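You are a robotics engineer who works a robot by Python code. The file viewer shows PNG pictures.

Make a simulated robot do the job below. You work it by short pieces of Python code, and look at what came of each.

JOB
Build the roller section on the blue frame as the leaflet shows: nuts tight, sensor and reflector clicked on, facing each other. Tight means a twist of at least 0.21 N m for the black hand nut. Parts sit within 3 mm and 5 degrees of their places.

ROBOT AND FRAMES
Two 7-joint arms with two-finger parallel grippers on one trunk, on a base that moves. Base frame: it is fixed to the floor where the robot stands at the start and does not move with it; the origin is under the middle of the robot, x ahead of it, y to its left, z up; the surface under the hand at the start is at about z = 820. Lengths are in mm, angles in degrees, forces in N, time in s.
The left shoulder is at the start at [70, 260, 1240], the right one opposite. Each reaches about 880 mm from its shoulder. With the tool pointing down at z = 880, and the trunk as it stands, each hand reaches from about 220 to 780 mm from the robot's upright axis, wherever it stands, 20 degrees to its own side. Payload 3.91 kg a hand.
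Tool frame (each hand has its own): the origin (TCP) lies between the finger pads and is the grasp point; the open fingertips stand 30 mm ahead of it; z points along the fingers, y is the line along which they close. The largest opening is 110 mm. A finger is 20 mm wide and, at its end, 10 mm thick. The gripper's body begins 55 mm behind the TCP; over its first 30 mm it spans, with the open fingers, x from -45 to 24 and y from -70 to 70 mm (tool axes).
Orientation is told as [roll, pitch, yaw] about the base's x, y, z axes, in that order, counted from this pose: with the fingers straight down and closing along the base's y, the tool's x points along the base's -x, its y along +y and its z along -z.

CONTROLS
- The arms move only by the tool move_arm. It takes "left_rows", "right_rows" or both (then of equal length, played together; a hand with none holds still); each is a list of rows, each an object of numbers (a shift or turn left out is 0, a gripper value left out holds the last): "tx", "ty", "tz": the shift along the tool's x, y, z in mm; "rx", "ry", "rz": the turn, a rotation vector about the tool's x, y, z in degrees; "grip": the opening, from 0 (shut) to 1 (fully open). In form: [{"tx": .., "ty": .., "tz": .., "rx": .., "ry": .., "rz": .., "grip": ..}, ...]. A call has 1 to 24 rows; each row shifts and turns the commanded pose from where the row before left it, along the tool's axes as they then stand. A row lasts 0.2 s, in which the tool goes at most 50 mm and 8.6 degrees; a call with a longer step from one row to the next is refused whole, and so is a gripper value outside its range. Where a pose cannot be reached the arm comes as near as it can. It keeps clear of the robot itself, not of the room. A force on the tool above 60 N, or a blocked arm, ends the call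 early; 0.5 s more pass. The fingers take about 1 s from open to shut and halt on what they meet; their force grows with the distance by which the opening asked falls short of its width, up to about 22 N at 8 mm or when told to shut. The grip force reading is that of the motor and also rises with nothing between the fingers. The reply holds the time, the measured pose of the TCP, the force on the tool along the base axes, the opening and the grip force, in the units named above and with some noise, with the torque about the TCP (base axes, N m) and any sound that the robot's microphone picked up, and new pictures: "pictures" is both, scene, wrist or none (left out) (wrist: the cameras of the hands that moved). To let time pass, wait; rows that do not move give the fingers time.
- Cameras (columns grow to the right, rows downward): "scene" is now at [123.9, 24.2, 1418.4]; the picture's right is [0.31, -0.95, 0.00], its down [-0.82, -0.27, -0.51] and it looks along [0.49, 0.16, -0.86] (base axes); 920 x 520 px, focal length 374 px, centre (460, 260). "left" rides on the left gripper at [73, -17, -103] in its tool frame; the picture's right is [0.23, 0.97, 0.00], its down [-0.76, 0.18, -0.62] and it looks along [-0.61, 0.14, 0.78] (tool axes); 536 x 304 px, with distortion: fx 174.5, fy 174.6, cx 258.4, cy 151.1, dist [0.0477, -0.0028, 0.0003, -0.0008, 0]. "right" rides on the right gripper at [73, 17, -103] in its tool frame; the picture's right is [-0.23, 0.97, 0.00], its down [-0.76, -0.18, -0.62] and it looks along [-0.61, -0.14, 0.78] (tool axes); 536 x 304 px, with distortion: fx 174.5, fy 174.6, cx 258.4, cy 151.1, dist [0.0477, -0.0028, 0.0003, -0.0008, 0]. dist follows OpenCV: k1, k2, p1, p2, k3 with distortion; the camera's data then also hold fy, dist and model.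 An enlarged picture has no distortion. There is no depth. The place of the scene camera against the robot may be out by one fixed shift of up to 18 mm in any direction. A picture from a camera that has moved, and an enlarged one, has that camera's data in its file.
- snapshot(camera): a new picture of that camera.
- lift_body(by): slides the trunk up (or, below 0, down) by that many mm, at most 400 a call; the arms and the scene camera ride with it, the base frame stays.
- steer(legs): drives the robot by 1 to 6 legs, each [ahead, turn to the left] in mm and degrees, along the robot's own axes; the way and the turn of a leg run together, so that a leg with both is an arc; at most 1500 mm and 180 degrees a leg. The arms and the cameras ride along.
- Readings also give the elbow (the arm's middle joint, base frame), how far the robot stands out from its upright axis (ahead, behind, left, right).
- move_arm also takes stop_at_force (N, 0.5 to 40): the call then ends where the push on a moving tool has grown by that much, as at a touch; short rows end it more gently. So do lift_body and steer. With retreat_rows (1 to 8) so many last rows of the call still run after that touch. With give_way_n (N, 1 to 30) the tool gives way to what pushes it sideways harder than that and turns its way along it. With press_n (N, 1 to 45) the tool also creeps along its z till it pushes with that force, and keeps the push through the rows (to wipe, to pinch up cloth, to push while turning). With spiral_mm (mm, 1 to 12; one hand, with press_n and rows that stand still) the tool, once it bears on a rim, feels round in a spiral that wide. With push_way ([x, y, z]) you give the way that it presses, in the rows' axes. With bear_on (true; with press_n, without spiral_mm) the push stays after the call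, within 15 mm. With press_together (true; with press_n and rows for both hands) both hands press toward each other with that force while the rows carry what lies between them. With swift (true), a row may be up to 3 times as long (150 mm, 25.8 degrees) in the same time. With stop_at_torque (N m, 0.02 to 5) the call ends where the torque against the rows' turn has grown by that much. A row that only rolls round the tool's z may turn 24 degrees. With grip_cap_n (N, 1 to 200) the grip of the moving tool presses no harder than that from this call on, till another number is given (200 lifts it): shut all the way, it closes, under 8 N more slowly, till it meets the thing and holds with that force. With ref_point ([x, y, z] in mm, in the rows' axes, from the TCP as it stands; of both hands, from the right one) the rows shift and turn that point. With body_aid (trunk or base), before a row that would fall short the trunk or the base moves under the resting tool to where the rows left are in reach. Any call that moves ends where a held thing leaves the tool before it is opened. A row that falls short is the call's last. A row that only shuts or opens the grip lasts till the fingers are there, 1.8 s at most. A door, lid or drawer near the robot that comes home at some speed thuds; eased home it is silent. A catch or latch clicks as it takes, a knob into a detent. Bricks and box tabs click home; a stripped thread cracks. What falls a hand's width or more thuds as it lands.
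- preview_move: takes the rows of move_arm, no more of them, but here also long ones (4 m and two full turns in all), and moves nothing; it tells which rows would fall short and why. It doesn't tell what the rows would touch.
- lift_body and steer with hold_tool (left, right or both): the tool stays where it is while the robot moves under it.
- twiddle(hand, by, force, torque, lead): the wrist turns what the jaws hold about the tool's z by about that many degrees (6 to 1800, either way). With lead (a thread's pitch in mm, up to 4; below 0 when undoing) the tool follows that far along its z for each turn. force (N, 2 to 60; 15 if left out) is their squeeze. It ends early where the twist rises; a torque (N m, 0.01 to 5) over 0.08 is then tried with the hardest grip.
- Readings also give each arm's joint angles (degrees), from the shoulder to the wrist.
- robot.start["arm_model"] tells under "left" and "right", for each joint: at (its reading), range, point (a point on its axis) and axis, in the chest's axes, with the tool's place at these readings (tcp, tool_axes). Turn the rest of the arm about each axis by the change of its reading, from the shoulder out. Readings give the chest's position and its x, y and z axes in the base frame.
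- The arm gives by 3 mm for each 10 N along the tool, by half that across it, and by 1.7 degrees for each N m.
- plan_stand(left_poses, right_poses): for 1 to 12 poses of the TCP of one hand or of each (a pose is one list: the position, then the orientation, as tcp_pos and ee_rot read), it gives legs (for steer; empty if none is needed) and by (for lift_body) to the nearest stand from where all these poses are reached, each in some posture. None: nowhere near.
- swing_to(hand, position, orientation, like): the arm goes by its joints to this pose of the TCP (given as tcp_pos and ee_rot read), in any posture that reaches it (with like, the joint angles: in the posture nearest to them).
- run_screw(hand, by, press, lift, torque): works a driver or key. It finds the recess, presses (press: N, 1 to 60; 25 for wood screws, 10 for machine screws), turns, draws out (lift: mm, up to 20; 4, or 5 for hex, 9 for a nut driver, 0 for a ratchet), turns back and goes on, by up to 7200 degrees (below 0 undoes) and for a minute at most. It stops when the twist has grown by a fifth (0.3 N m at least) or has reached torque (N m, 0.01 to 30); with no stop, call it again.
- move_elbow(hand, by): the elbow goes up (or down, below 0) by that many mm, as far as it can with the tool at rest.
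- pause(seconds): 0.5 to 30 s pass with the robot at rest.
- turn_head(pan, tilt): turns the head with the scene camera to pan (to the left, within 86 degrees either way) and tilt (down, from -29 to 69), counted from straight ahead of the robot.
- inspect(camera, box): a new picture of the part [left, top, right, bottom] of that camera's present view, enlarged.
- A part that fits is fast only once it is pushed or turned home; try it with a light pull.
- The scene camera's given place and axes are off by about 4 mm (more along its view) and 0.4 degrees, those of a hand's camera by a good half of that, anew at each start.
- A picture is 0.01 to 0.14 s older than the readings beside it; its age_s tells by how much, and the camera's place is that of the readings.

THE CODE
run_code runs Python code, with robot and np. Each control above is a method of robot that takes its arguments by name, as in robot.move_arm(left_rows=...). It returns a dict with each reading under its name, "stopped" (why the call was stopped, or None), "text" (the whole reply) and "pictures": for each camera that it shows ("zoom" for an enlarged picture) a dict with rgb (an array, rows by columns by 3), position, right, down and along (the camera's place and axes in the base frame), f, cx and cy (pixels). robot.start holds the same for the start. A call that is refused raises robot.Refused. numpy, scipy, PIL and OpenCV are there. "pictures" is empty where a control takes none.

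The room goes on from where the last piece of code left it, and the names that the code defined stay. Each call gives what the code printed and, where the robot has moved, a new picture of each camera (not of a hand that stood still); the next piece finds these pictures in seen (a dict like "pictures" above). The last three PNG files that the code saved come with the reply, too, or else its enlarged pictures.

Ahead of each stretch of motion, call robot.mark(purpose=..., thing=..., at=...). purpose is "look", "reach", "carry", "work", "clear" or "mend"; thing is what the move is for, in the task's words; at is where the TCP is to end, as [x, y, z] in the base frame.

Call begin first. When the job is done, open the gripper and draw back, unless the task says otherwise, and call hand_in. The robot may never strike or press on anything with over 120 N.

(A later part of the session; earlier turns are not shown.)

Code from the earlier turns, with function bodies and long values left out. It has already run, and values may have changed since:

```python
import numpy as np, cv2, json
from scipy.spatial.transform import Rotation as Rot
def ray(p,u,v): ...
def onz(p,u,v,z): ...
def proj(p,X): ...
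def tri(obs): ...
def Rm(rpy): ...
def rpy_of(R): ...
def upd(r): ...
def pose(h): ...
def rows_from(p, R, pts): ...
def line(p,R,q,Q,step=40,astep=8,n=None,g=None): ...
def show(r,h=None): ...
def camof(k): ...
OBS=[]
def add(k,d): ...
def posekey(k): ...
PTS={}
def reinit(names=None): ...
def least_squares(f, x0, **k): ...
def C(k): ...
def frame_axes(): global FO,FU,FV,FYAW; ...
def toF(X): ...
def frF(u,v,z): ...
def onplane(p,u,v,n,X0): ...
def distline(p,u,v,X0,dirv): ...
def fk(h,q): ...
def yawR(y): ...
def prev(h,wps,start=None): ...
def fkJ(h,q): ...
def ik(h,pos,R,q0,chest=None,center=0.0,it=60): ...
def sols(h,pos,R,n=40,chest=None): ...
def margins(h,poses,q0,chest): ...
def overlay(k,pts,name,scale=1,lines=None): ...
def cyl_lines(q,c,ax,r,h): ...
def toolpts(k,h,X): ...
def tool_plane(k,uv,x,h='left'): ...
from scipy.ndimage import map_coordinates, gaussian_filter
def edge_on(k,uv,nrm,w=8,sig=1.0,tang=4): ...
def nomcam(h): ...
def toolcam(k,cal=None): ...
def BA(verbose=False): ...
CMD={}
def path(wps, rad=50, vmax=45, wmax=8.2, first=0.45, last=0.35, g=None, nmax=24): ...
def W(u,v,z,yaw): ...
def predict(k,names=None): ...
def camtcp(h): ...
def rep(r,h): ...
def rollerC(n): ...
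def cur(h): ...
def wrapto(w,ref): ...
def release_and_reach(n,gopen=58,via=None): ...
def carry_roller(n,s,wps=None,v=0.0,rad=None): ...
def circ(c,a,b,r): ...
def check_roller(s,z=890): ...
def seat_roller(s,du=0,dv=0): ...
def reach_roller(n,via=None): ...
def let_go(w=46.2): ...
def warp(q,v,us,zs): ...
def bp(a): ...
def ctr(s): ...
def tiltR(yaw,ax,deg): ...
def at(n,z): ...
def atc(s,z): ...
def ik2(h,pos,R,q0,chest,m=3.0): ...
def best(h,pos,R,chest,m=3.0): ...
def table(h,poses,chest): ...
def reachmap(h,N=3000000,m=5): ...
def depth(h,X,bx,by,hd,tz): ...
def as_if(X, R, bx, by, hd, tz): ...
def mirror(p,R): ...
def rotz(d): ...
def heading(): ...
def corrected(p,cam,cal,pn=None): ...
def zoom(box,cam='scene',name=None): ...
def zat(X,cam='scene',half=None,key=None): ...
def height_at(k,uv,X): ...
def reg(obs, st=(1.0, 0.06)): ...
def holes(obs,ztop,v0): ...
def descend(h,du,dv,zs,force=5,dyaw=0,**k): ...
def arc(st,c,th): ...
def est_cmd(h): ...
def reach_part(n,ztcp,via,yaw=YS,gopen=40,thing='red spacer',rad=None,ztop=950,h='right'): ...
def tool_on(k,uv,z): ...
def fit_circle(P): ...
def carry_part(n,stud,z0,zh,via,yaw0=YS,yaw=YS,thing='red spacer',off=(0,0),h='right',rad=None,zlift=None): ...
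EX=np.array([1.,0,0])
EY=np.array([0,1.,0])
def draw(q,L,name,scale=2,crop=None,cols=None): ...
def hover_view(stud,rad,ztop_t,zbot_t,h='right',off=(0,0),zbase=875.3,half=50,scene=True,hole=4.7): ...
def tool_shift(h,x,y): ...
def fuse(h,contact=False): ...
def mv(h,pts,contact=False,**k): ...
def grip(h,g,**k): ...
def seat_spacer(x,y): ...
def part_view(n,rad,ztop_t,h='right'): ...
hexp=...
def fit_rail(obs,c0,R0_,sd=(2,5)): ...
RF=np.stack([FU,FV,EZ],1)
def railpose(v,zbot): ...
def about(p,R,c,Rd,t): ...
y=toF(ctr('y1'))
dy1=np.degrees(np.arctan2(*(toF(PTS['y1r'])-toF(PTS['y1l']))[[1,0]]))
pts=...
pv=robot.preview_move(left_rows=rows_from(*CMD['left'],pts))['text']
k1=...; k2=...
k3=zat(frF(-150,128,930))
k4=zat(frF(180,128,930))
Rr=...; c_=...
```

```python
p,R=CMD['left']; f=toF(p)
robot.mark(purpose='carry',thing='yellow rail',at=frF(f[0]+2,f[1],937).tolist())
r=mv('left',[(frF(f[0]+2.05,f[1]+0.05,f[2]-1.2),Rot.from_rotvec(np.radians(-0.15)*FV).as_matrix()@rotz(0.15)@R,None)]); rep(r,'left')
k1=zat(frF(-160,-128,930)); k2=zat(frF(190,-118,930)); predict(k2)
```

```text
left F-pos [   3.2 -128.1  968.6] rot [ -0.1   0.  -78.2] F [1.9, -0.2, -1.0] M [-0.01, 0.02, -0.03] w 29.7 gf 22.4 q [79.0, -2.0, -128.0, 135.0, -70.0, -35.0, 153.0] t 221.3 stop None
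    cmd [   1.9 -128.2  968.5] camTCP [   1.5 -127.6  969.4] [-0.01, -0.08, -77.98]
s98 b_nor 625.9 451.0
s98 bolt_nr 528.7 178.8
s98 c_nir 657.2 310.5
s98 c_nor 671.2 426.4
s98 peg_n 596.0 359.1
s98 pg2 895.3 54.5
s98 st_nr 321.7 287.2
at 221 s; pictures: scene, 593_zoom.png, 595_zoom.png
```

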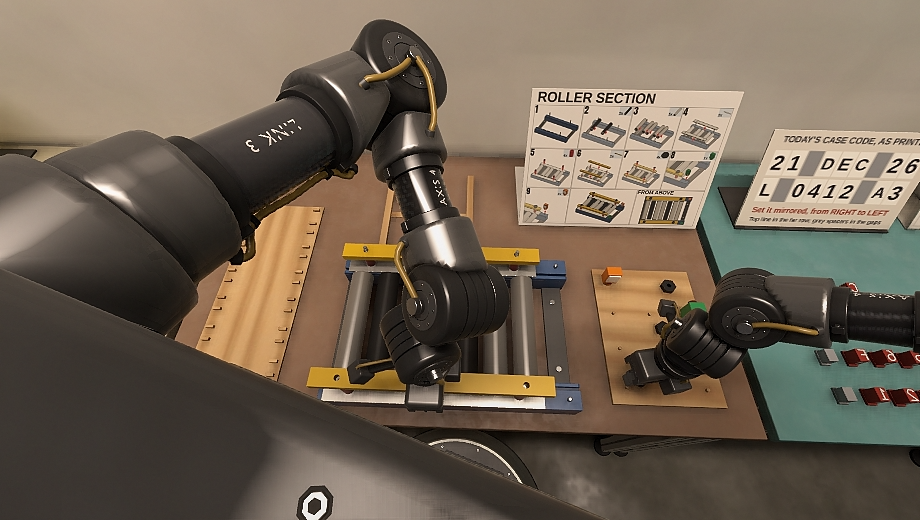

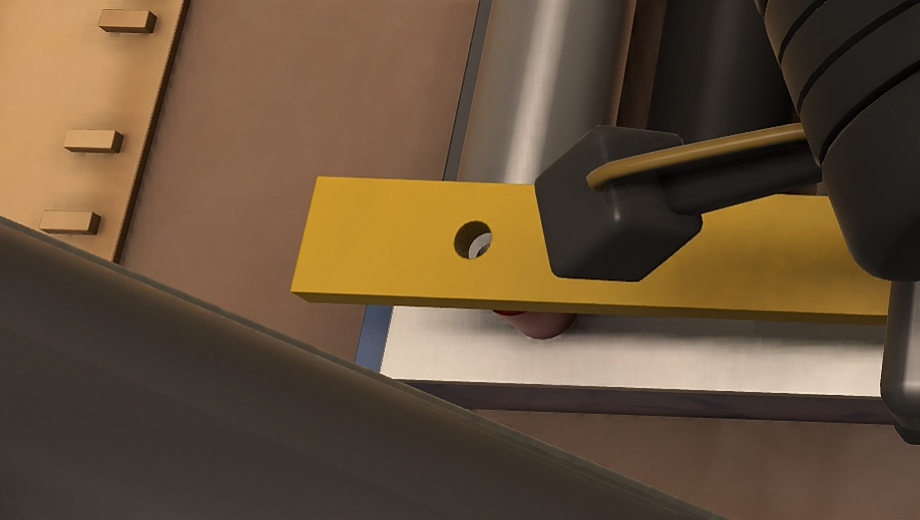

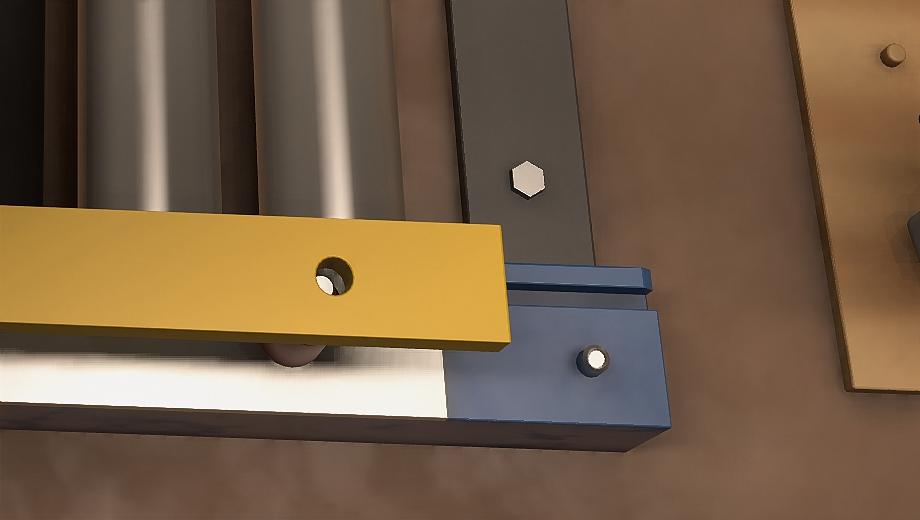

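```python
reg([(k2,'bolt_nr',528.5,179),(k2,'peg_n',596,359),(k2,'c_nor',671,427),(k2,'c_nir',657,310),(k2,'pg2',895,54.5)])
c_,Rr=fit_rail([(k1,'tnl',291,291),(k1,'tfl',318,176),(k1,'bnl',310,302),(k1,'hl',473.5,240),(k2,'tfr',501,225),(k2,'tnr',511,342),(k2,'bnr',499,351),(k2,'hr',334.5,276)],frF(0,-128.1,955),RF,sd=(1.2,0.4))
E=[]
for s,n in((-1,'st_nl'),(1,'st_nr')): E.append(toF(c_+Rr@[150.1*s,0,-14])-toF(PTS[n])); print(E[-1])
E=np.array(E); m=E.mean(0); dyaw=-np.degrees((E[1,1]-E[0,1])/300)
if np.abs(E[:,:2]).max()<1.2:
    r=descend('left',-m[0]*0.8,-m[1]*0.8,[967.8,966,963.5,960,956,952,948,944,941,938.5,936.5,935],force=3,dyaw=dyaw*0.8,pictures='both')
    k1=zat(frF(-160,-128,930)); k2=zat(frF(190,-118,930))
```

```text
reg [0.02, -0.01, -0.02, -0.0, -0.0, -0.0] max res 0.6
fit [ 0.4 -0.8 -0.8  0.1 -0.1 -0.2] res 0.9803463268030441 sd [0.1 0.3 0.4 0.3 0.4 0.1]
[1.1 1.  3.1]
[ 0.8 -0.3  2.8]
left F-pos [   1.3 -129.2  944.9] rot [  0.   -0.2 -77.6] F [-0.6, -0.3, -0.6] M [-0.01, -0.01, 0.01] w 29.7 gf 22.3 q [75.0, -0.0, -130.0, 131.0, -68.0, -37.0, 148.0] t 223.7 stop stopped in row 10 (left hand): the force on the tool changed by as much as was asked; the commanded pose now lies on the row's line, as far along as the tool got
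   > stopped in row 10 (left hand): the force on the tool changed by as much as was asked; the commanded pose now lies on the row's line, as far along as the tool got
    cmd [   0.7 -128.6  945.6] camTCP [  -0.3 -128.1  946.8] [-0.07, -0.25, -77.52]
at 224 s; pictures: scene, left, 602_zoom.png, 604_zoom.png
```

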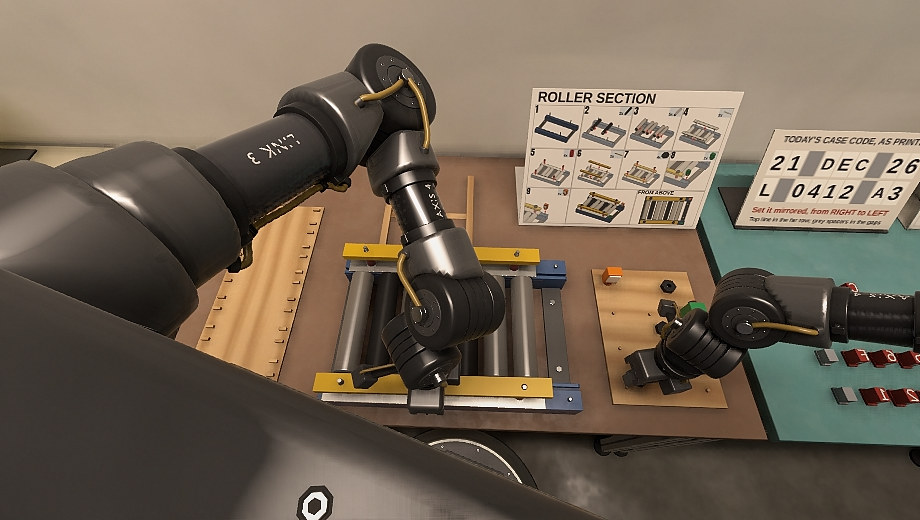

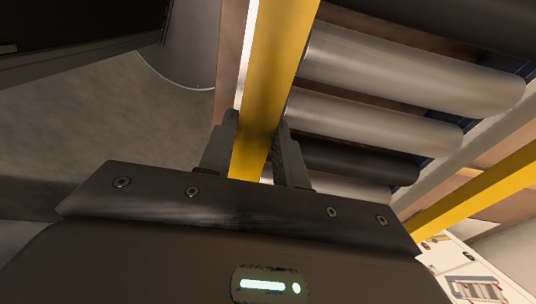

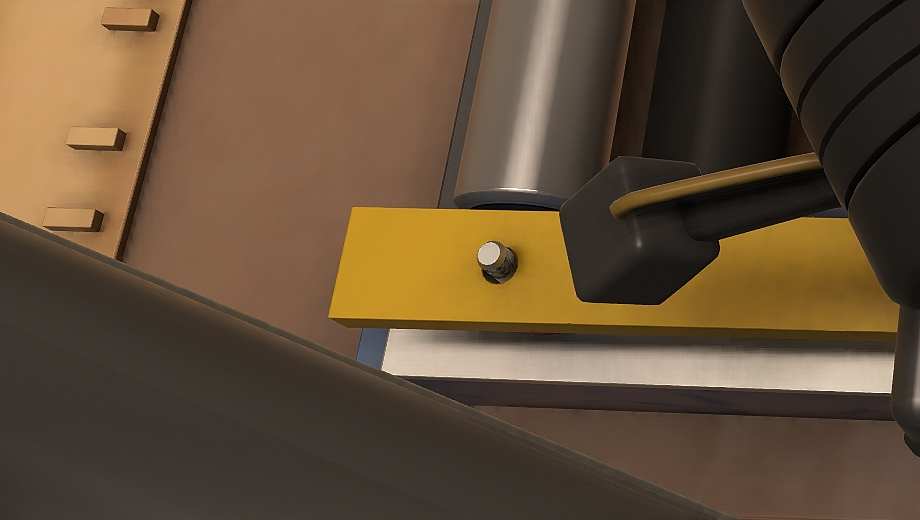

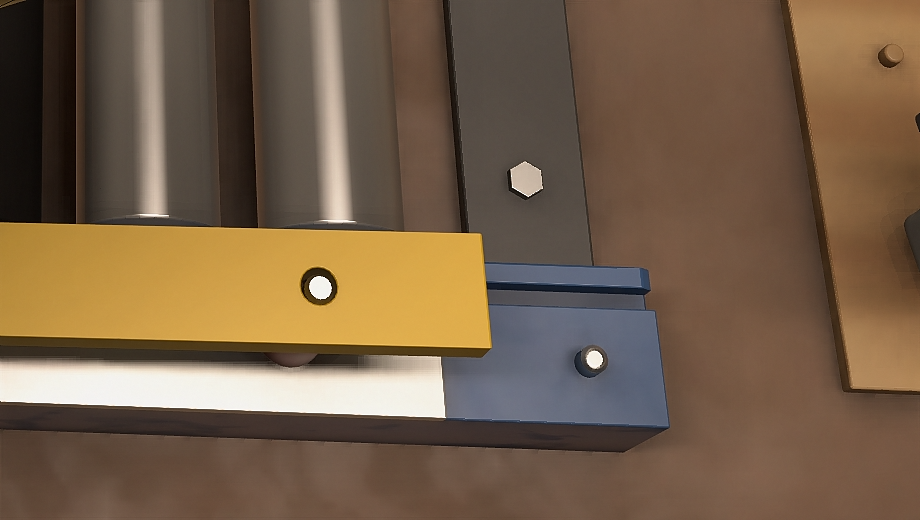

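```python
k3=zat(PTS['st_nr'],half=25); k4=zat(PTS['st_nl']-[0,0,8],half=25)
reg([(k2,'bolt_nr',526,179.5),(k2,'peg_n',594,360),(k2,'c_nor',668,427),(k2,'c_nir',655,311),(k2,'pg2',892.5,55.5),(k2,'st_nr',320,287.5),(k1,'st_nl',488.5,253.5)])
c_,Rr=fit_rail([(k1,'tnl',328,318),(k1,'tfl',352,207),(k1,'bnl',349,328),(k2,'tfr',482,234),(k2,'tnr',491,348),(k2,'bnr',479,357),(k2,'hr',319.5,286)],frF(0,-128.1,931),RF,sd=(2,3))
for s,n in((-1,'st_nl'),(1,'st_nr')): print(toF(c_+Rr@[150.1*s,0,-14]),toF(c_+Rr@[150.1*s,0,0]),toF(PTS[n]))
print(Rot.from_matrix(RF.T@Rr).as_rotvec(degrees=True))
```

```text
reg [-0.15, -0.02, 0.31, -0.01, -0.01, 0.03] max res 0.7
fit [ 0.3 -0.7 -1.5 -0.7 -1.6  0.5] res 1.7096089120316833 sd [0.2 0.4 0.6 0.5 0.8 0.1]
[-149.1 -128.9  912.8] [-149.3 -129.2  926.8] [-150.3 -128.2  937.2]
[ 151.1 -126.4  918.3] [ 150.8 -126.7  932.3] [ 150.2 -128.1  937.2]
[ 1.4 -1.   0.5]
at 224 s; pictures: 607_zoom.png, 609_zoom.png
```

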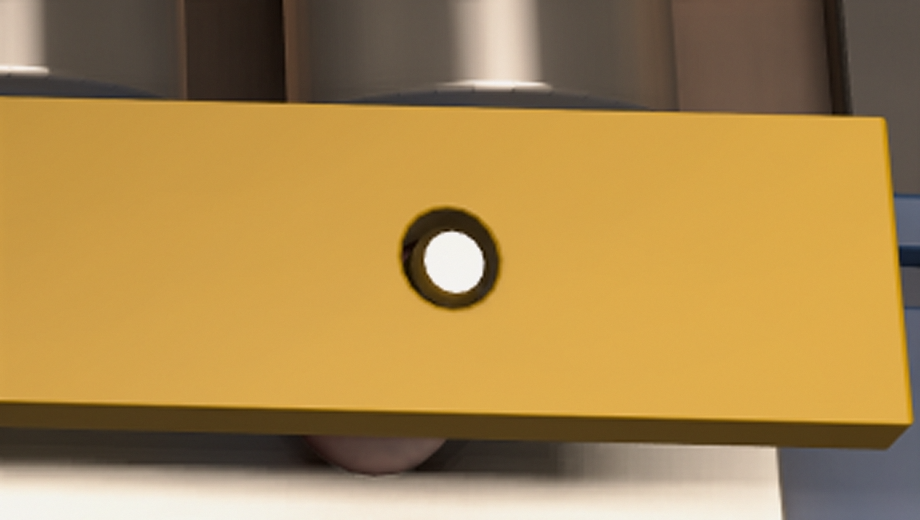

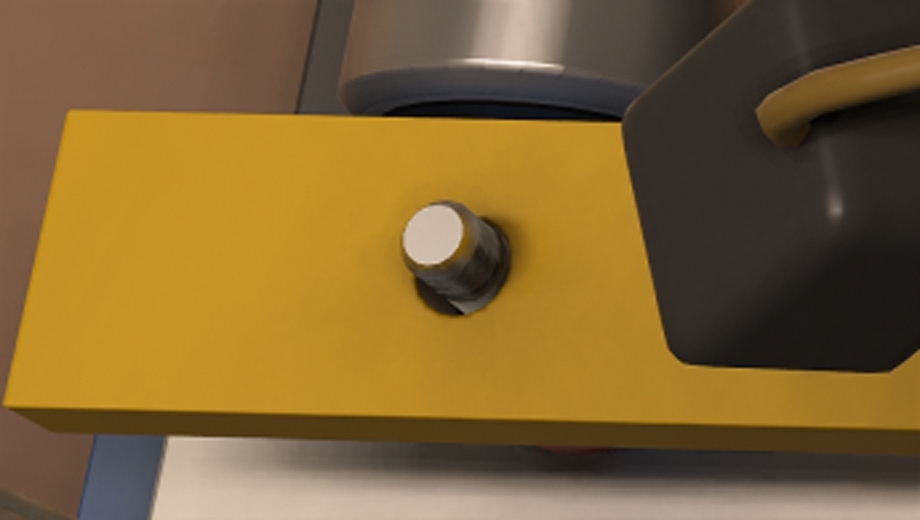

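```python
p,R=CMD['left']; hl=frF(-150.2,-128.2,917)
p1,R1=about(p,R,p,rotz(-0.38),-0.3*FU+[0,0,0.6])
steps=[about(p1,R1,hl,Rot.from_rotvec(np.radians(a)*FV).as_matrix(),np.array([0,0,-0.6*a/2.5])) for a in(0.6,1.3,2.0,2.5)]
robot.mark(purpose='mend',thing='yellow rail',at=steps[-1][0].tolist())
r=mv('left',[(p1,R1,None),(p1,R1,None)]+[(a,b,None) for a,b in steps],stop_at_force=3,pictures='both'); rep(r,'left')
k1=zat(frF(-160,-128,930)); k2=zat(frF(190,-118,930))
```

```text
left F-pos [   2.7 -128.4  938.4] rot [ -0.2   2.1 -78. ] F [0.1, -0.1, -1.2] M [-0.05, 0.03, 0.03] w 29.7 gf 22.0 q [75.0, -1.0, -130.0, 129.0, -69.0, -34.0, 147.0] t 225.4 stop None
    cmd [   1.8 -128.5  939. ] camTCP [   1.6 -128.5  939.8] [-0.08, 2.03, -77.92]
at 225 s; pictures: scene, left, 615_zoom.png, 617_zoom.png
```

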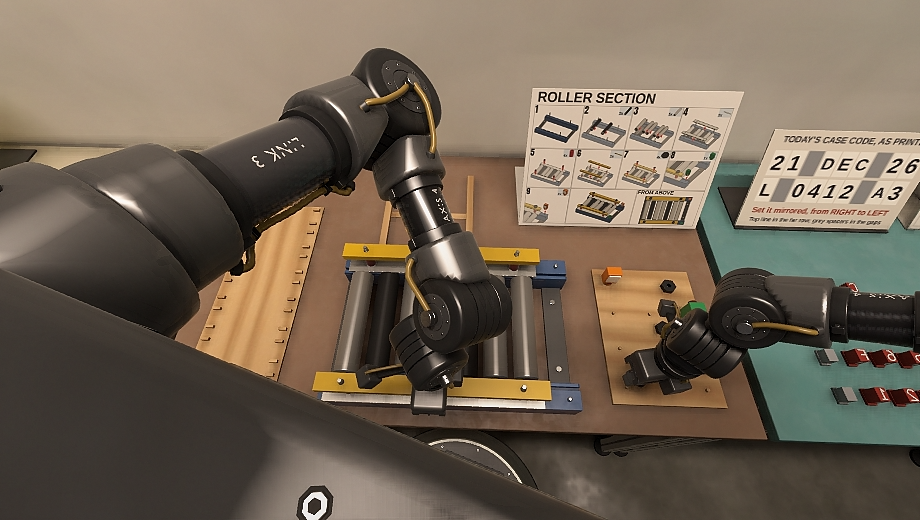

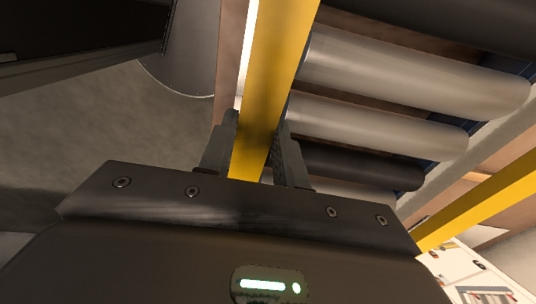

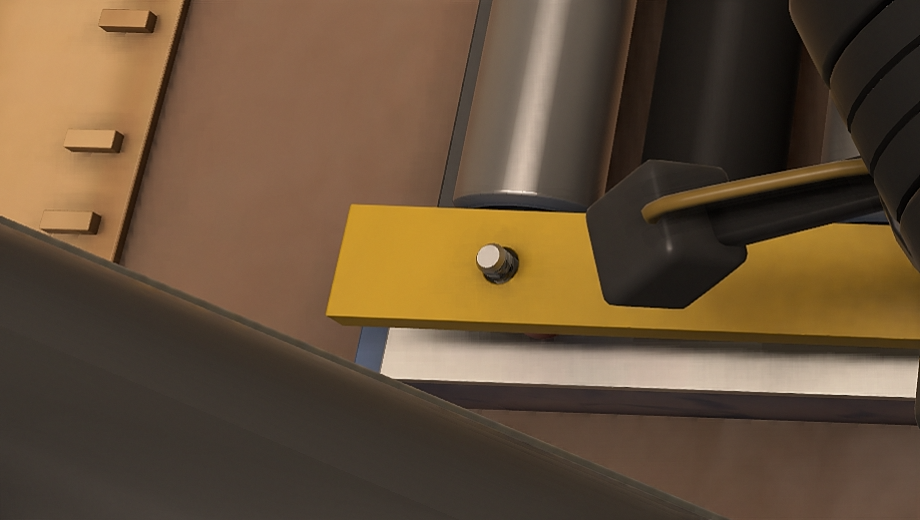

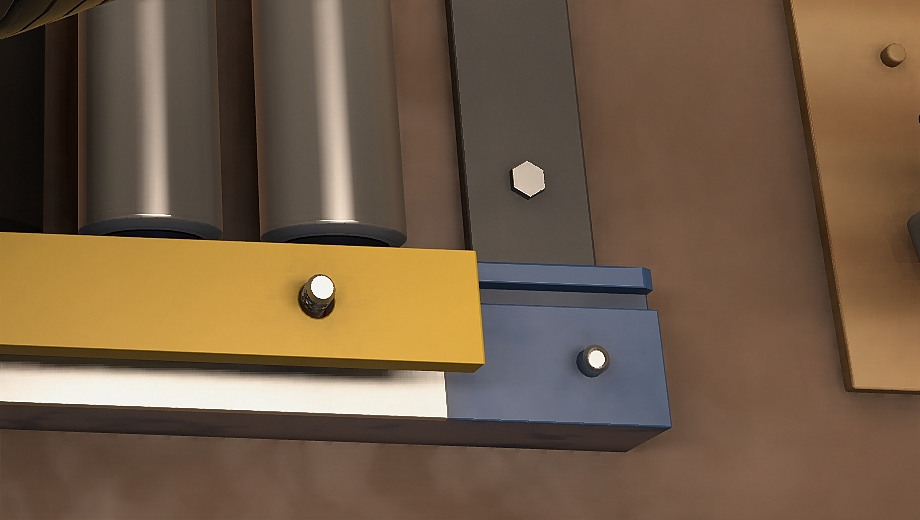

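```python
robot.mark(purpose='carry',thing='yellow rail',at=frF(1.8,-128.5,936.5).tolist())
r=descend('left',0,0,[938,936.8,935.6],force=3)
robot.mark(purpose='clear',thing='yellow rail',at=frF(-340,110,1040).tolist())
r=grip('left',42/110); fuse('left')
p,R=CMD['left']; e0=rpy_of(R); f=toF(p)
pts=path([list(p)+[e0[2],e0[0],e0[1]],W(f[0],f[1]+2,982,-90),W(-120,20,1005,-90),W(-340,110,1040,-90)],rad=[22,80],first=0.3,last=0.4)
r=mv('left',pts,pictures='both'); rep(r,'left')
k1=zat(frF(-160,-128,920)); k2=zat(frF(190,-118,920)); k3=zat(frF(0,0,900),half=150)
```

```text
left F-pos [   2.5 -129.   938.6] rot [ -0.1   2.  -78.1] F [1.1, -0.6, -0.6] M [-0.24, -0.05, 0.03] w 29.7 gf 21.9 q [74.0, -1.0, -130.0, 129.0, -69.0, -35.0, 147.0] t 226.6 stop stopped in row 3 (left hand): the force on the tool changed by as much as was asked; the commanded pose now lies on the row's line, as far along as the tool got
   > stopped in row 3 (left hand): the force on the tool changed by as much as was asked; the commanded pose now lies on the row's line, as far along as the tool got
    cmd [   1.9 -128.8  938.8] camTCP [   1.6 -128.7  939.1] [-0.15, 1.84, -77.92]
left F-pos [-340.2  111.7 1041. ] rot [  0.   -0.1 -78. ] F [0.2, -0.1, -0.1] M [0.02, 0.04, -0.01] w 41.3 gf 0.1 q [98.0, 78.0, -122.0, 114.0, -67.0, -8.0, 52.0] t 230.2 stop None
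    cmd [-340.   110.2 1040.4] camTCP [-339.7  109.9 1041.3] [0.03, -0.25, -78.14]
at 230 s; pictures: scene, left, 630_zoom.png, 632_zoom.png, 634_zoom.png
```

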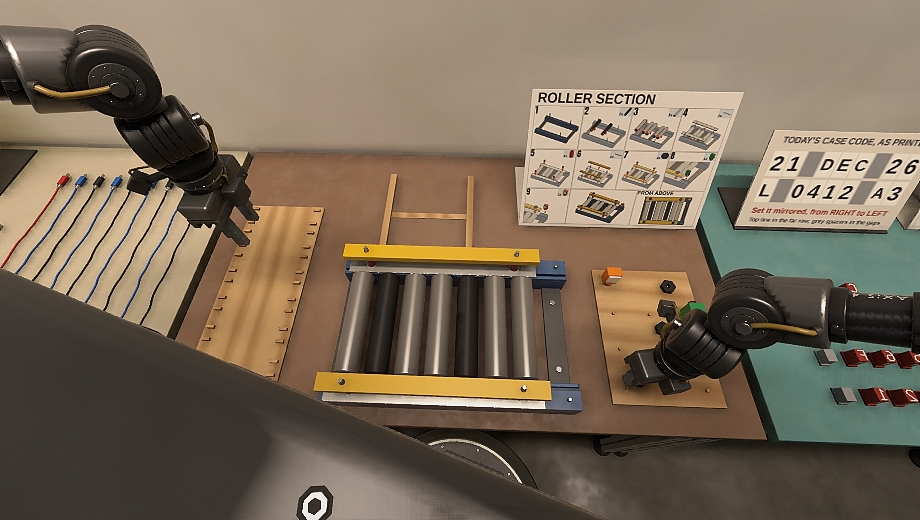

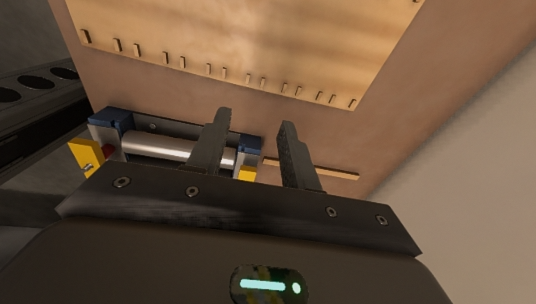

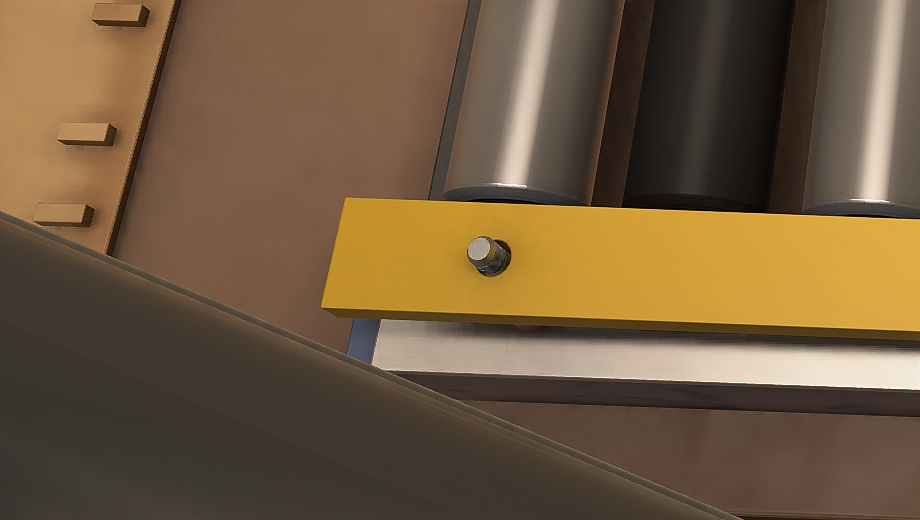

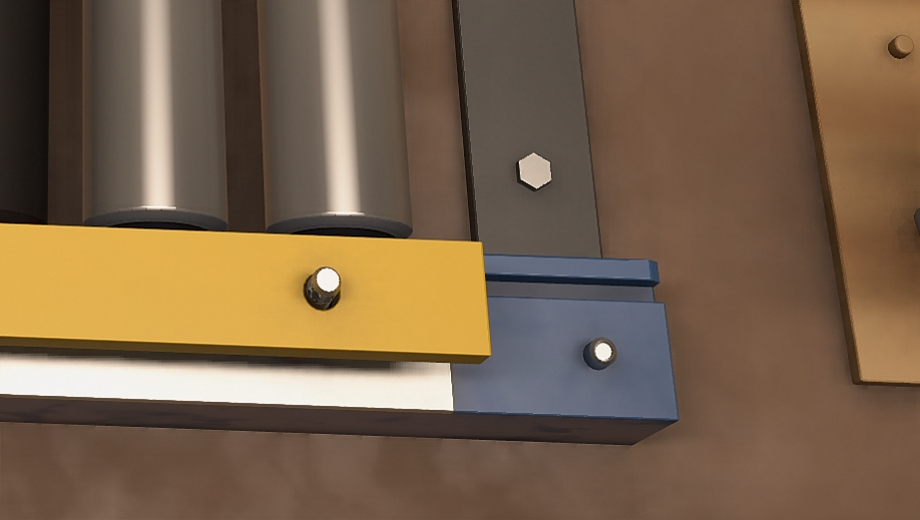

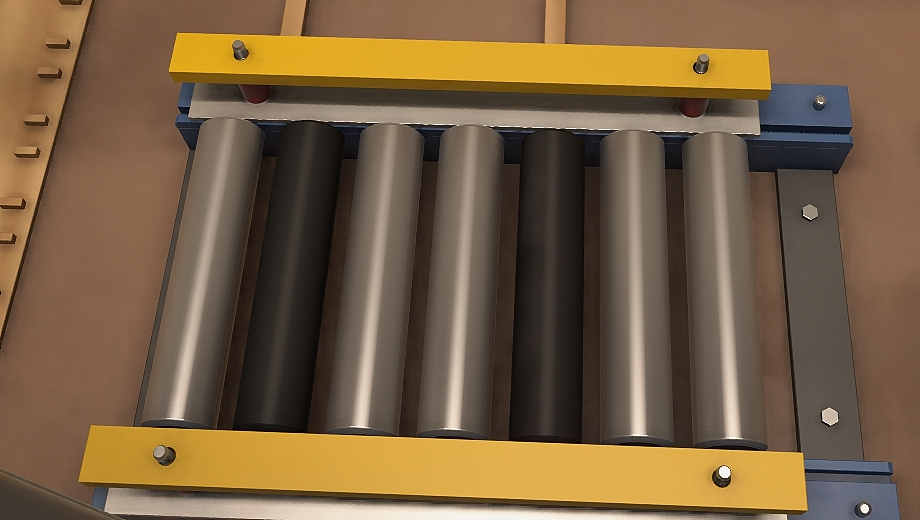

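```python
for kk,st in(('r43','st_fr'),('l23','st_fl')):
    q=C(kk); s=PTS[st].copy()
    obs=[o for o in OBS if o[0]==kk and o[1]==st][0]; s=onz(q,obs[2],obs[3],s[2])
    d=q['position']-s; d[2]=0; d/=np.linalg.norm(d); zs=np.arange(915,938,0.05)
    uv=proj(q,np.array([[*(s+3.8*d)[:2],z] for z in zs])); g_=map_coordinates(q['rgb'].astype(float).mean(2),[uv[:,1],uv[:,0]],order=1)
    from scipy.signal import find_peaks
    pk,_=find_peaks(gaussian_filter(g_,2),prominence=4); print(kk,np.round(zs[pk],2).tolist(),np.round(np.diff(zs[pk]),2).tolist())
reg([(k2,'bolt_nr',535.5,170.5),(k2,'peg_n',603,352),(k2,'c_nor',678,420),(k2,'c_nir',664,303),(k2,'pg2',903,45.5),(k2,'st_nr',328,279.5),(k1,'st_nl',479.5,248),(k3,'st_fl',238,45),(k3,'st_fr',703,58),(k3,'peg_f',821,99)])
c_,Rr=fit_rail([(k1,'tnl',321,307),(k1,'tfl',345,198),(k1,'bnl',341,317),(k2,'tfr',482,242),(k2,'tnr',491,355),(k2,'bnr',479,364)],frF(0,-128.1,924),RF,sd=(2,1))
print(toF(c_),Rot.from_matrix(RF.T@Rr).as_rotvec(degrees=True))
c_,Rr=fit_rail([(k3,'tnl',169,70),(k3,'tfl',177,33),(k3,'tfr',768,50),(k3,'tnr',772,89)],frF(0,128.1,924),RF,sd=(2,1))
print(toF(c_),Rot.from_matrix(RF.T@Rr).as_rotvec(degrees=True))
k4=zat(frF(-170,-128,910),'left',half=45); k5=zat(frF(-170,128,910),'left',half=45)
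```

```text
r43 [918.8, 923.95, 924.95, 926.2, 927.45, 928.7, 929.95, 931.2, 932.5, 933.7, 934.95, 937.3] [5.15, 1.0, 1.25, 1.25, 1.25, 1.25, 1.25, 1.3, 1.2, 1.25, 2.35]
l23 [924.65, 926.25, 927.55, 928.8, 930.05, 931.35, 932.55, 933.85, 934.45, 935.65] [1.6, 1.3, 1.25, 1.25, 1.3, 1.2, 1.3, 0.6, 1.2]
reg [-0.21, -0.04, 0.4, 0.01, -0.0, 0.02] max res 1.3
fit [-0.1  0.1  0.1 -0.1 -0.8 -0.2] res 1.8757124953606308 sd [0.3 0.6 0.7 0.6 0.6 0.1]
[  -0.1 -128.2  924.1] [ 0.8 -0.3 -0.2]
fit [0.6 0.4 0.6 0.1 0.5 0.1] res 0.9346345157709379 sd [0.7 0.7 1.  0.7 0.9 0.4]
[ -0.3 128.7 924.6] [-0.4  0.2  0.1]
at 230 s; pictures: 637_zoom.png, 639_zoom.png
```

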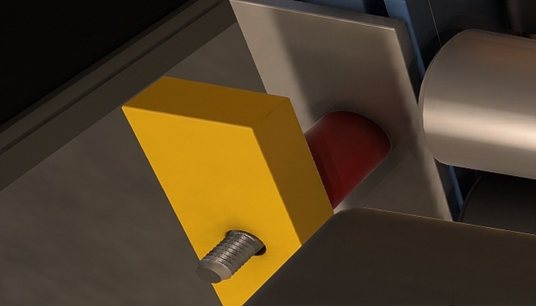

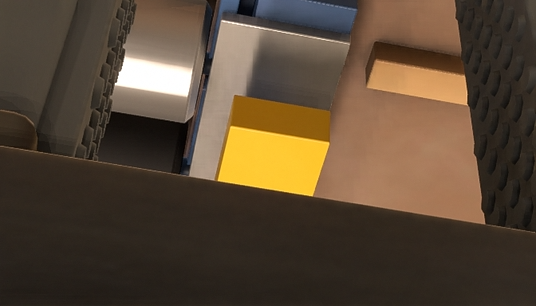

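```python
def carry_nut(stud,zh,via=(),yaw=None,rad=None,zlift=None):
    w0=wrapto(cur('right'),FYAW-180); f=toF(w0[:3]); s=toF(PTS[stud]); yaw=w0[3]-FYAW if yaw is None else yaw
    pts=path([w0,W(f[0],f[1],zlift or zh,w0[3]-FYAW)]+list(via)+[W(s[0],s[1],zh+8,yaw),W(s[0],s[1],zh,yaw)],rad=rad or [100]+[60]*len(via)+[7],first=0.25,last=0.15)
    pv=robot.preview_move(right_rows=rows_from(*CMD['right'],pts))['text']
    if 'would fall' in pv: raise RuntimeError(pv)
    robot.mark(purpose='reach',thing='black hand nut',at=CMD['right'][0].tolist())
    r=grip('right',0); print('grip',r['right_width'],r['right_ft_force'],r['right_moment'])
    robot.mark(purpose='carry',thing='black hand nut',at=pts[-1][0].tolist())
    r=mv('right',pts,check=False,pictures='both'); rep(r,'right'); return r
def nut_view(stud,ztop_t,off=(0,0),half=45):
    p,R=CMD['right']; k=zat(p+[0,0,-(ztop_t+22)],'right',half=half); q=toolcam(k); s=R.T@(PTS[stud]-p); print('stud in tool (by command)',s)
    L=[hexp(off,15.5,0,ztop_t),circ([off[0],off[1],ztop_t],EX,EY,4.5),circ([s[0],s[1],s[2]],EX,EY,3),circ([s[0],s[1],s[2]+13.2],EX,EY,4)]
    draw(q,L,'o1.png',2,cols=[(0,255,255)]*2+[(0,255,0)]*2)
    J=lambda z:np.round(2*(proj(q,[[1,0,z],[0,1,z]])-proj(q,[0,0,z])),1).tolist()
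    print('px(2x) per mm x,y: stud tip',J(s[2]),'nut top',J(ztop_t)); return k
r=carry_nut('st_nr',1022)
k=nut_view('st_nr',23.3)
```

```text
grip 28.9 [0.7, 0.0, 0.1] [0.05, 0.02, 0.03]
right F-pos [ 149.8 -130.5 1023.2] rot [  -0.2   -0.1 -157.9] F [0.0, 0.5, -0.1] M [-0.06, 0.01, 0.01] w 28.9 gf 22.7 q [89.0, -9.0, -118.0, 126.0, -68.0, -17.0, 14.0] t 233.5 stop None
    cmd [ 150.1 -128.3 1022.2] camTCP [ 149.7 -129.6 1023.6] [-0.26, -0.14, -157.94]
stud in tool (by command) [ 0.2  0.1 84.9]
px(2x) per mm x,y: stud tip [[-2.5, -10.0], [10.4, -2.3]] nut top [[-3.4, -11.9], [13.9, -2.8]]
at 234 s; pictures: scene, right, o1.png
```

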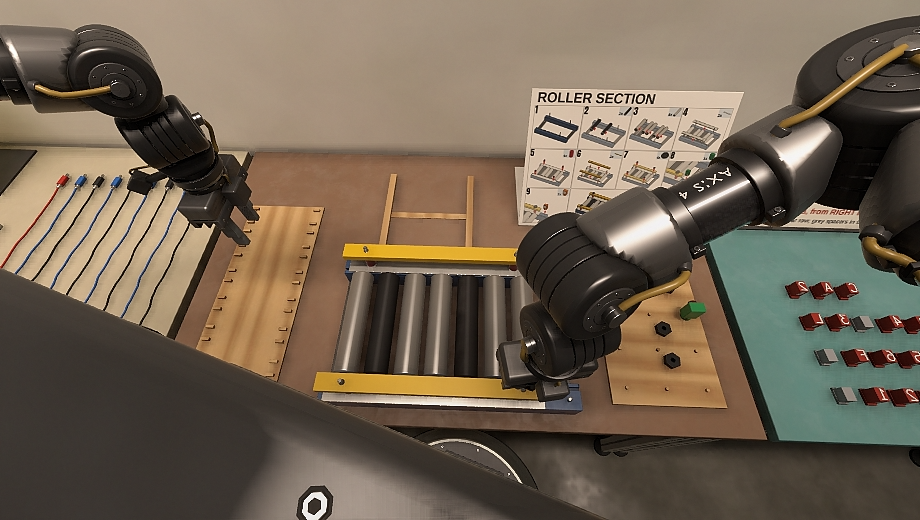

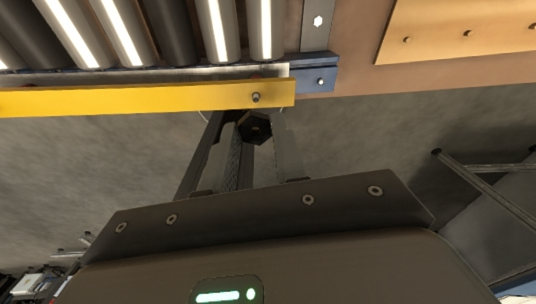

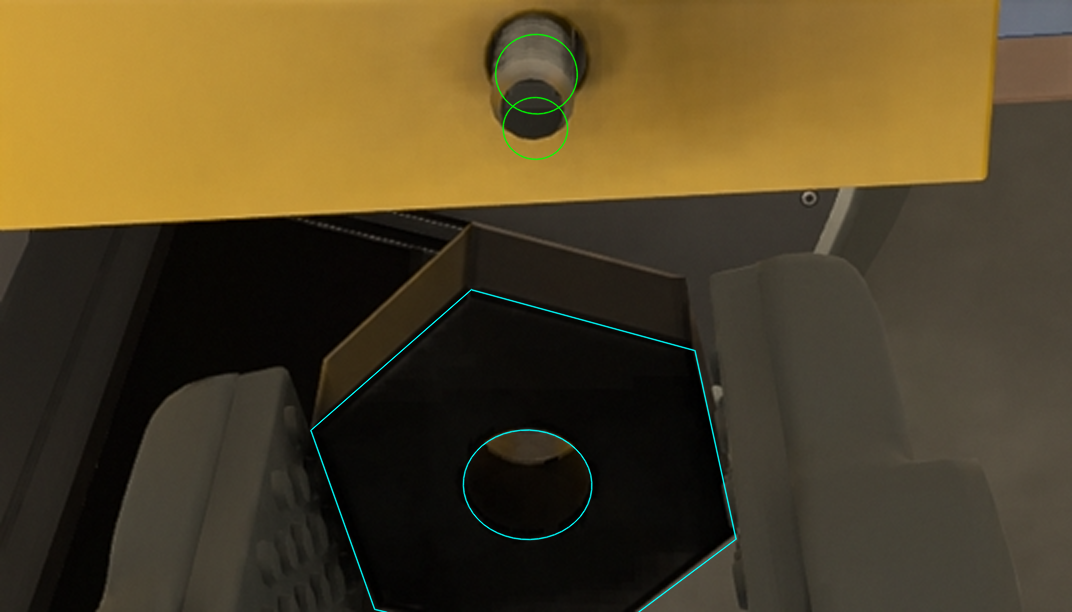

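```python
zc=1023.0
stud_t=tool_on(k,(266,55),zc-937.2); cor_t=tool_on(k,(493,89.5),zc-924.1); print(stud_t,cor_t)
REL=CMD['right'][1]@(stud_t-cor_t); print('stud from corner',REL@FU,REL@FV)
du,dv=tool_shift('right',1.2,0.2); p,R=CMD['right']; f=toF(p)
pts=[(frF(f[0]+du,f[1]+dv,z),R,None) for z in(1012,996,985,980)]
robot.mark(purpose='carry',thing='black hand nut',at=frF(f[0]+du,f[1]+dv,973).tolist())
r=mv('right',pts,pictures='wrist'); rep(r,'right')
k2=zat(frF(175,-128,924),'right',half=65)
print(proj(C(k2),[PTS['st_nr']-REL*[1,1,0]-[0,0,13.1]]))
```

```text
[ 1.7  0.2 85.8] [-21.1  42.   98.9]
stud from corner -45.12939798521207 15.370380162182158
right F-pos [ 151.2 -127.9  981.3] rot [  -0.1   -0.1 -157.9] F [-0.2, -0.8, -0.2] M [-0.02, 0.01, 0.01] w 28.8 gf 22.3 q [83.0, -8.0, -121.0, 121.0, -66.0, -21.0, 8.0] t 234.6 stop None
    cmd [ 150.3 -127.1  980.2] camTCP [ 151.6 -126.4  981.6] [-0.12, -0.21, -157.96]
[[351.2 204.6]]
at 235 s; pictures: scene, right, 653_zoom.png
```

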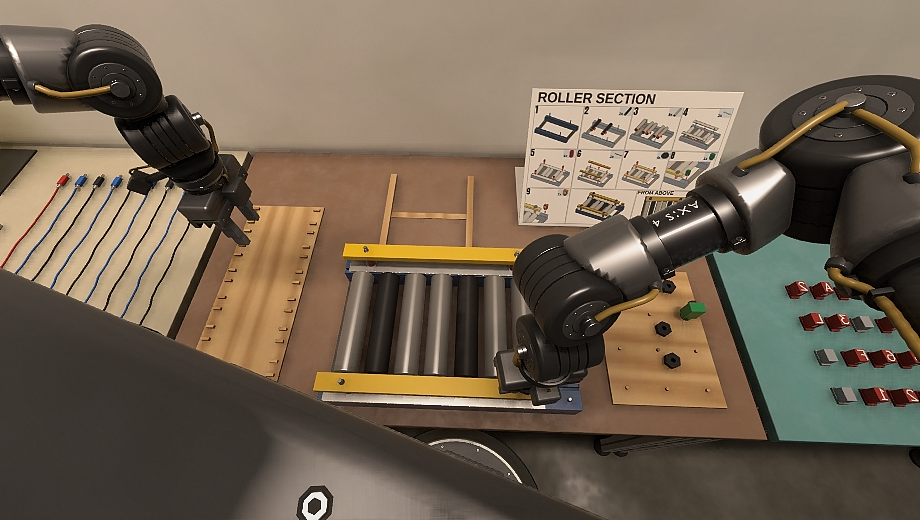

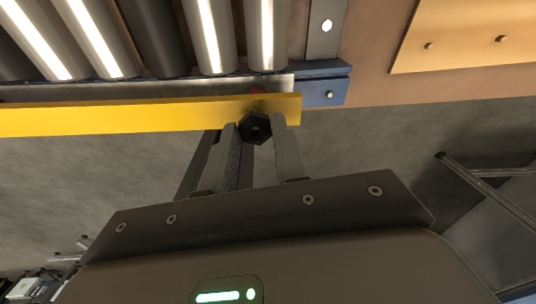

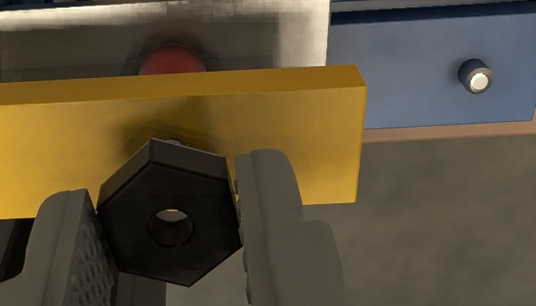

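```python
cor=tool_on(k2,(356,202),981-924.1); st_t=cor+CMD['right'][1].T@(REL*[1,1,0]); print(st_t)
du,dv=tool_shift('right',st_t[0],st_t[1]); print(du,dv)
if np.hypot(du,dv)<2.5:
    r=descend('right',du*0.9,dv*0.9,[979,977,975,973,971,969,967,965],force=3,pictures='wrist')
    k2=zat(frF(175,-128,924),'right',half=65)
```

```text
[-0.4 -0.4 56.9]
-0.369404633025181 -0.5022597974259398
right F-pos [ 149.6 -128.4  966.3] rot [  -0.1   -0.1 -158. ] F [0.1, -1.2, 0.0] M [-0.04, -0.01, -0.11] w 28.3 gf 22.7 q [82.0, -8.0, -123.0, 119.0, -66.0, -22.0, 7.0] t 237.0 stop stopped in row 8 (right hand): the force on the tool changed by as much as was asked; the commanded pose now lies on the row's line, as far along as the tool got
   > stopped in row 8 (right hand): the force on the tool changed by as much as was asked; the commanded pose now lies on the row's line, as far along as the tool got
    cmd [ 150.  -127.7  966.6] camTCP [ 150.4 -127.1  967.2] [-0.13, -0.18, -158.14]
at 237 s; pictures: scene, right, 660_zoom.png
```

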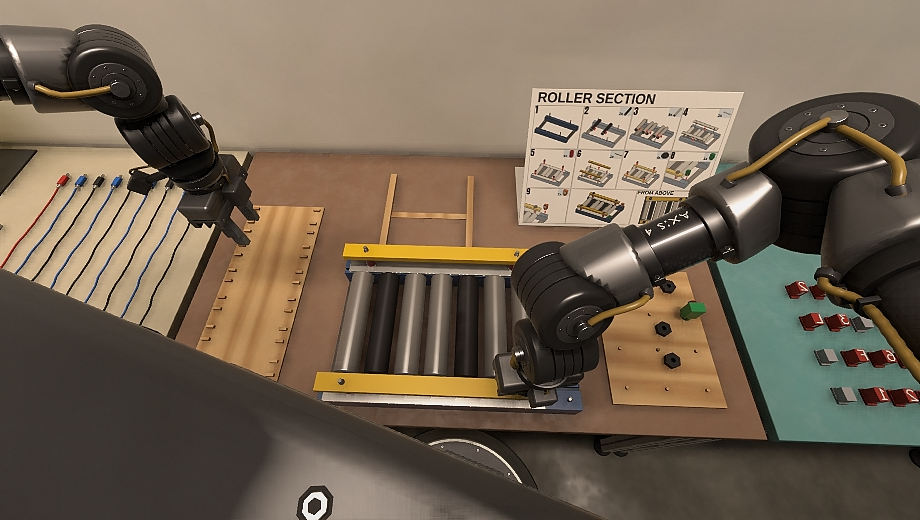

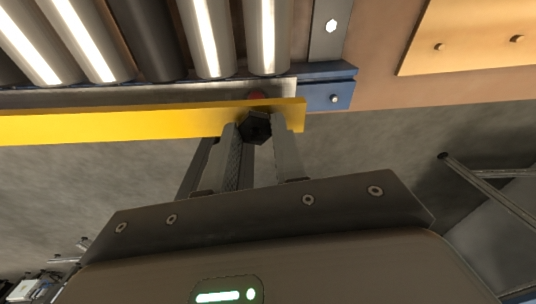

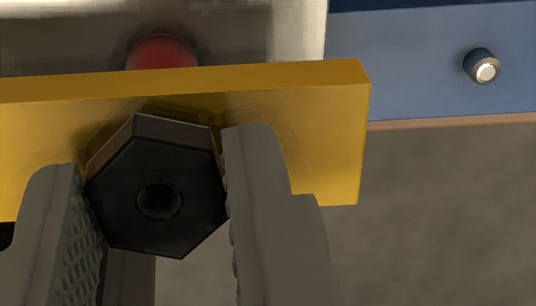

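```python
robot.mark(purpose='work',thing='black hand nut',at=frF(150,-128,961.5).tolist())
r=upd(robot.twiddle(hand='right',by=1800,force=15,torque=0.3,lead=1.25)); CMD['right']=None; fuse('right'); rep(r,'right')
k2=zat(frF(150,-128,935),'right',half=65)
```

```text
right F-pos [ 148.6 -129.1  962.7] rot [-0.7 -0.2 61.3] F [0.1, 0.8, 0.0] M [-0.01, 0.0, -0.01] w 44.1 gf 0.1 q [69.0, -3.0, -110.0, 117.0, -84.0, -27.0, 145.0] t 303.4 stop None
   > fingers rolled: 1220.0
   > strokes: 8
    cmd [ 149.3 -128.9  963. ] camTCP [ 149.9 -128.6  963.3] [-0.54, -0.06, 61.21]
at 303 s; pictures: scene, right, 666_zoom.png
```

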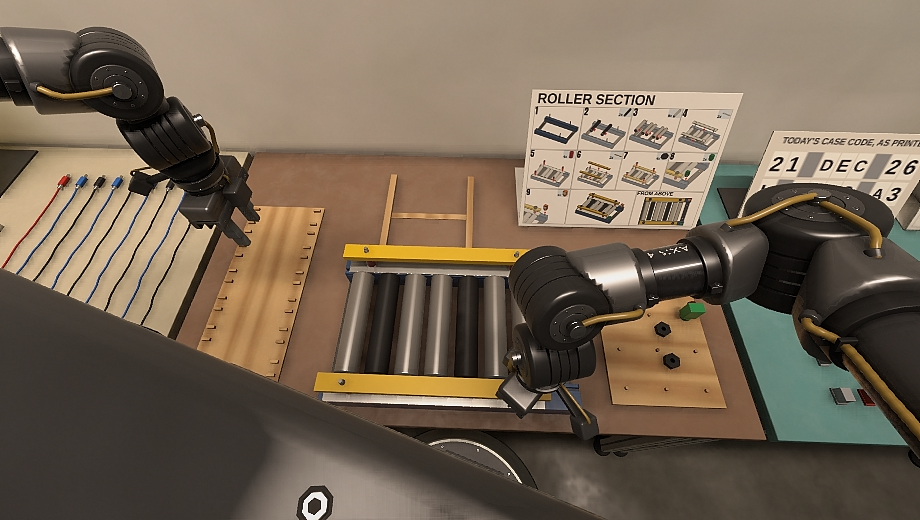

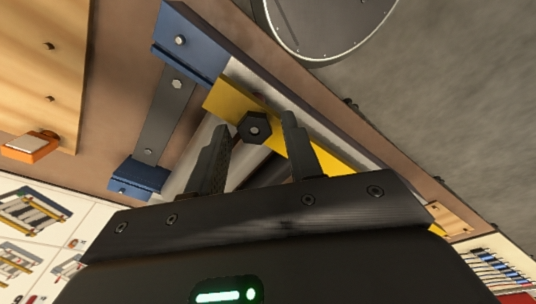

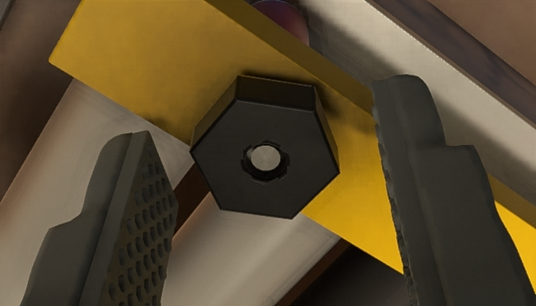

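```python
print(r['text']); print({k:v for k,v in r.items() if k not in('text','pictures') and not k.startswith(('left','right_'))})
q=toolcam(k2)
P=np.array([tool_on(k2,uv,963-938.1) for uv in[(237,98),(316,106),(341,171),(295,220),(219,210),(190,154)]]); d=P[:,:2]-P[:,:2].mean(0)
print(P.mean(0),np.linalg.norm(d,axis=1),np.degrees(np.angle(np.sum(np.exp(6j*np.arctan2(d[:,1],d[:,0])))))/6)
print(tool_on(k2,(266,157),963-937.2))
```

```text
time: 303.4
left_tcp_pos: [410.7, 477.0, 1040.6]
left_ee_rot: [0.0, -0.1, -78.0]
left_ft_force: [-0.4, -0.2, -0.4]
left_mean force: [0.07, -0.12, -0.14]
left_moment: [0.0, 0.02, -0.04]
left_width: 41.3
left_finger_force: 0.0
left_joint angles: [97.8, 78.1, -121.9, 113.8, -66.9, -7.9, 51.5]
left_elbow: [240.7, 608.1, 1398.1]
right_tcp_pos: [278.3, -51.3, 962.7]
right_ee_rot: [-0.7, -0.2, 61.3]
right_ft_force: [0.1, 0.8, 0.0]
right_mean force: [0.43, -0.03, 0.06]
right_moment: [-0.01, 0.0, -0.01]
right_width: 44.1
right_finger_force: 0.1
right_joint angles: [69.4, -3.1, -109.8, 117.1, -83.6, -27.1, 145.0]
right_elbow: [392.8, -250.2, 1256.9]
trunk travel left (down, up): [-911.0, 29.0]
robot x, y, heading: [2.8, 3.8, -6.3]
stands out: [499.0, 284.0, 699.0, 323.0]
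chest position: [0.5, 4.3, 1402.9]
chest axes: [[0.9944, -0.1054, -0.0001], [0.1054, 0.9944, -0.0003], [0.0001, 0.0002, 1.0]]
head pan, tilt: [19.9, 60.0]
fingers rolled: 1220.0
strokes: 8
{'stopped': None, 'time': 303.4, 'trunk travel left (down, up)': [-911.0, 29.0], 'robot x, y, heading': [2.8, 3.8, -6.3], 'stands out': [499.0, 284.0, 699.0, 323.0], 'chest position': [0.5, 4.3, 1402.9], 'chest axes': [[0.9944, -0.1054, -0.0001], [0.1054, 0.9944, -0.0003], [0.0001, 0.0002, 1.0]], 'head pan, tilt': [19.9, 60.0], 'fingers rolled': 1220.0, 'strokes': 8}
[-0.5 -0.7 24.9] [15.4 16.  15.5 15.9 15.8 15.5] -8.444144375584425
[ 0.1 -0.6 25.8]
at 303 s; pictures: none, as the robot has not moved
```

```python
def twist(by,torque=0.3,force=15):
    r=upd(robot.twiddle(hand='right',by=by,force=force,torque=torque,lead=1.25)); CMD['right']=None; fuse('right'); rep(r,'right'); return r
r=twist(720)
k2=zat(frF(150,-128,935),'right',half=65)
```

```text
right F-pos [ 149.3 -127.7  961.7] rot [ -0.1   0.2 129.5] F [-0.4, 0.1, -0.6] M [-0.03, 0.01, 0.0] w 43.9 gf 0.0 q [69.0, -3.0, -109.0, 116.0, -83.0, -27.0, 76.0] t 348.7 stop the twist at the wrist rose to the torque asked for
   > fingers rolled: 470.0
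   > strokes: 5
   > stopped: the twist at the wrist rose to the torque asked for
    cmd [ 148.9 -127.6  961.7] camTCP [ 148.6 -127.5  961.7] [-0.13, 0.08, 129.32]
at 349 s; pictures: scene, right, 672_zoom.png
```

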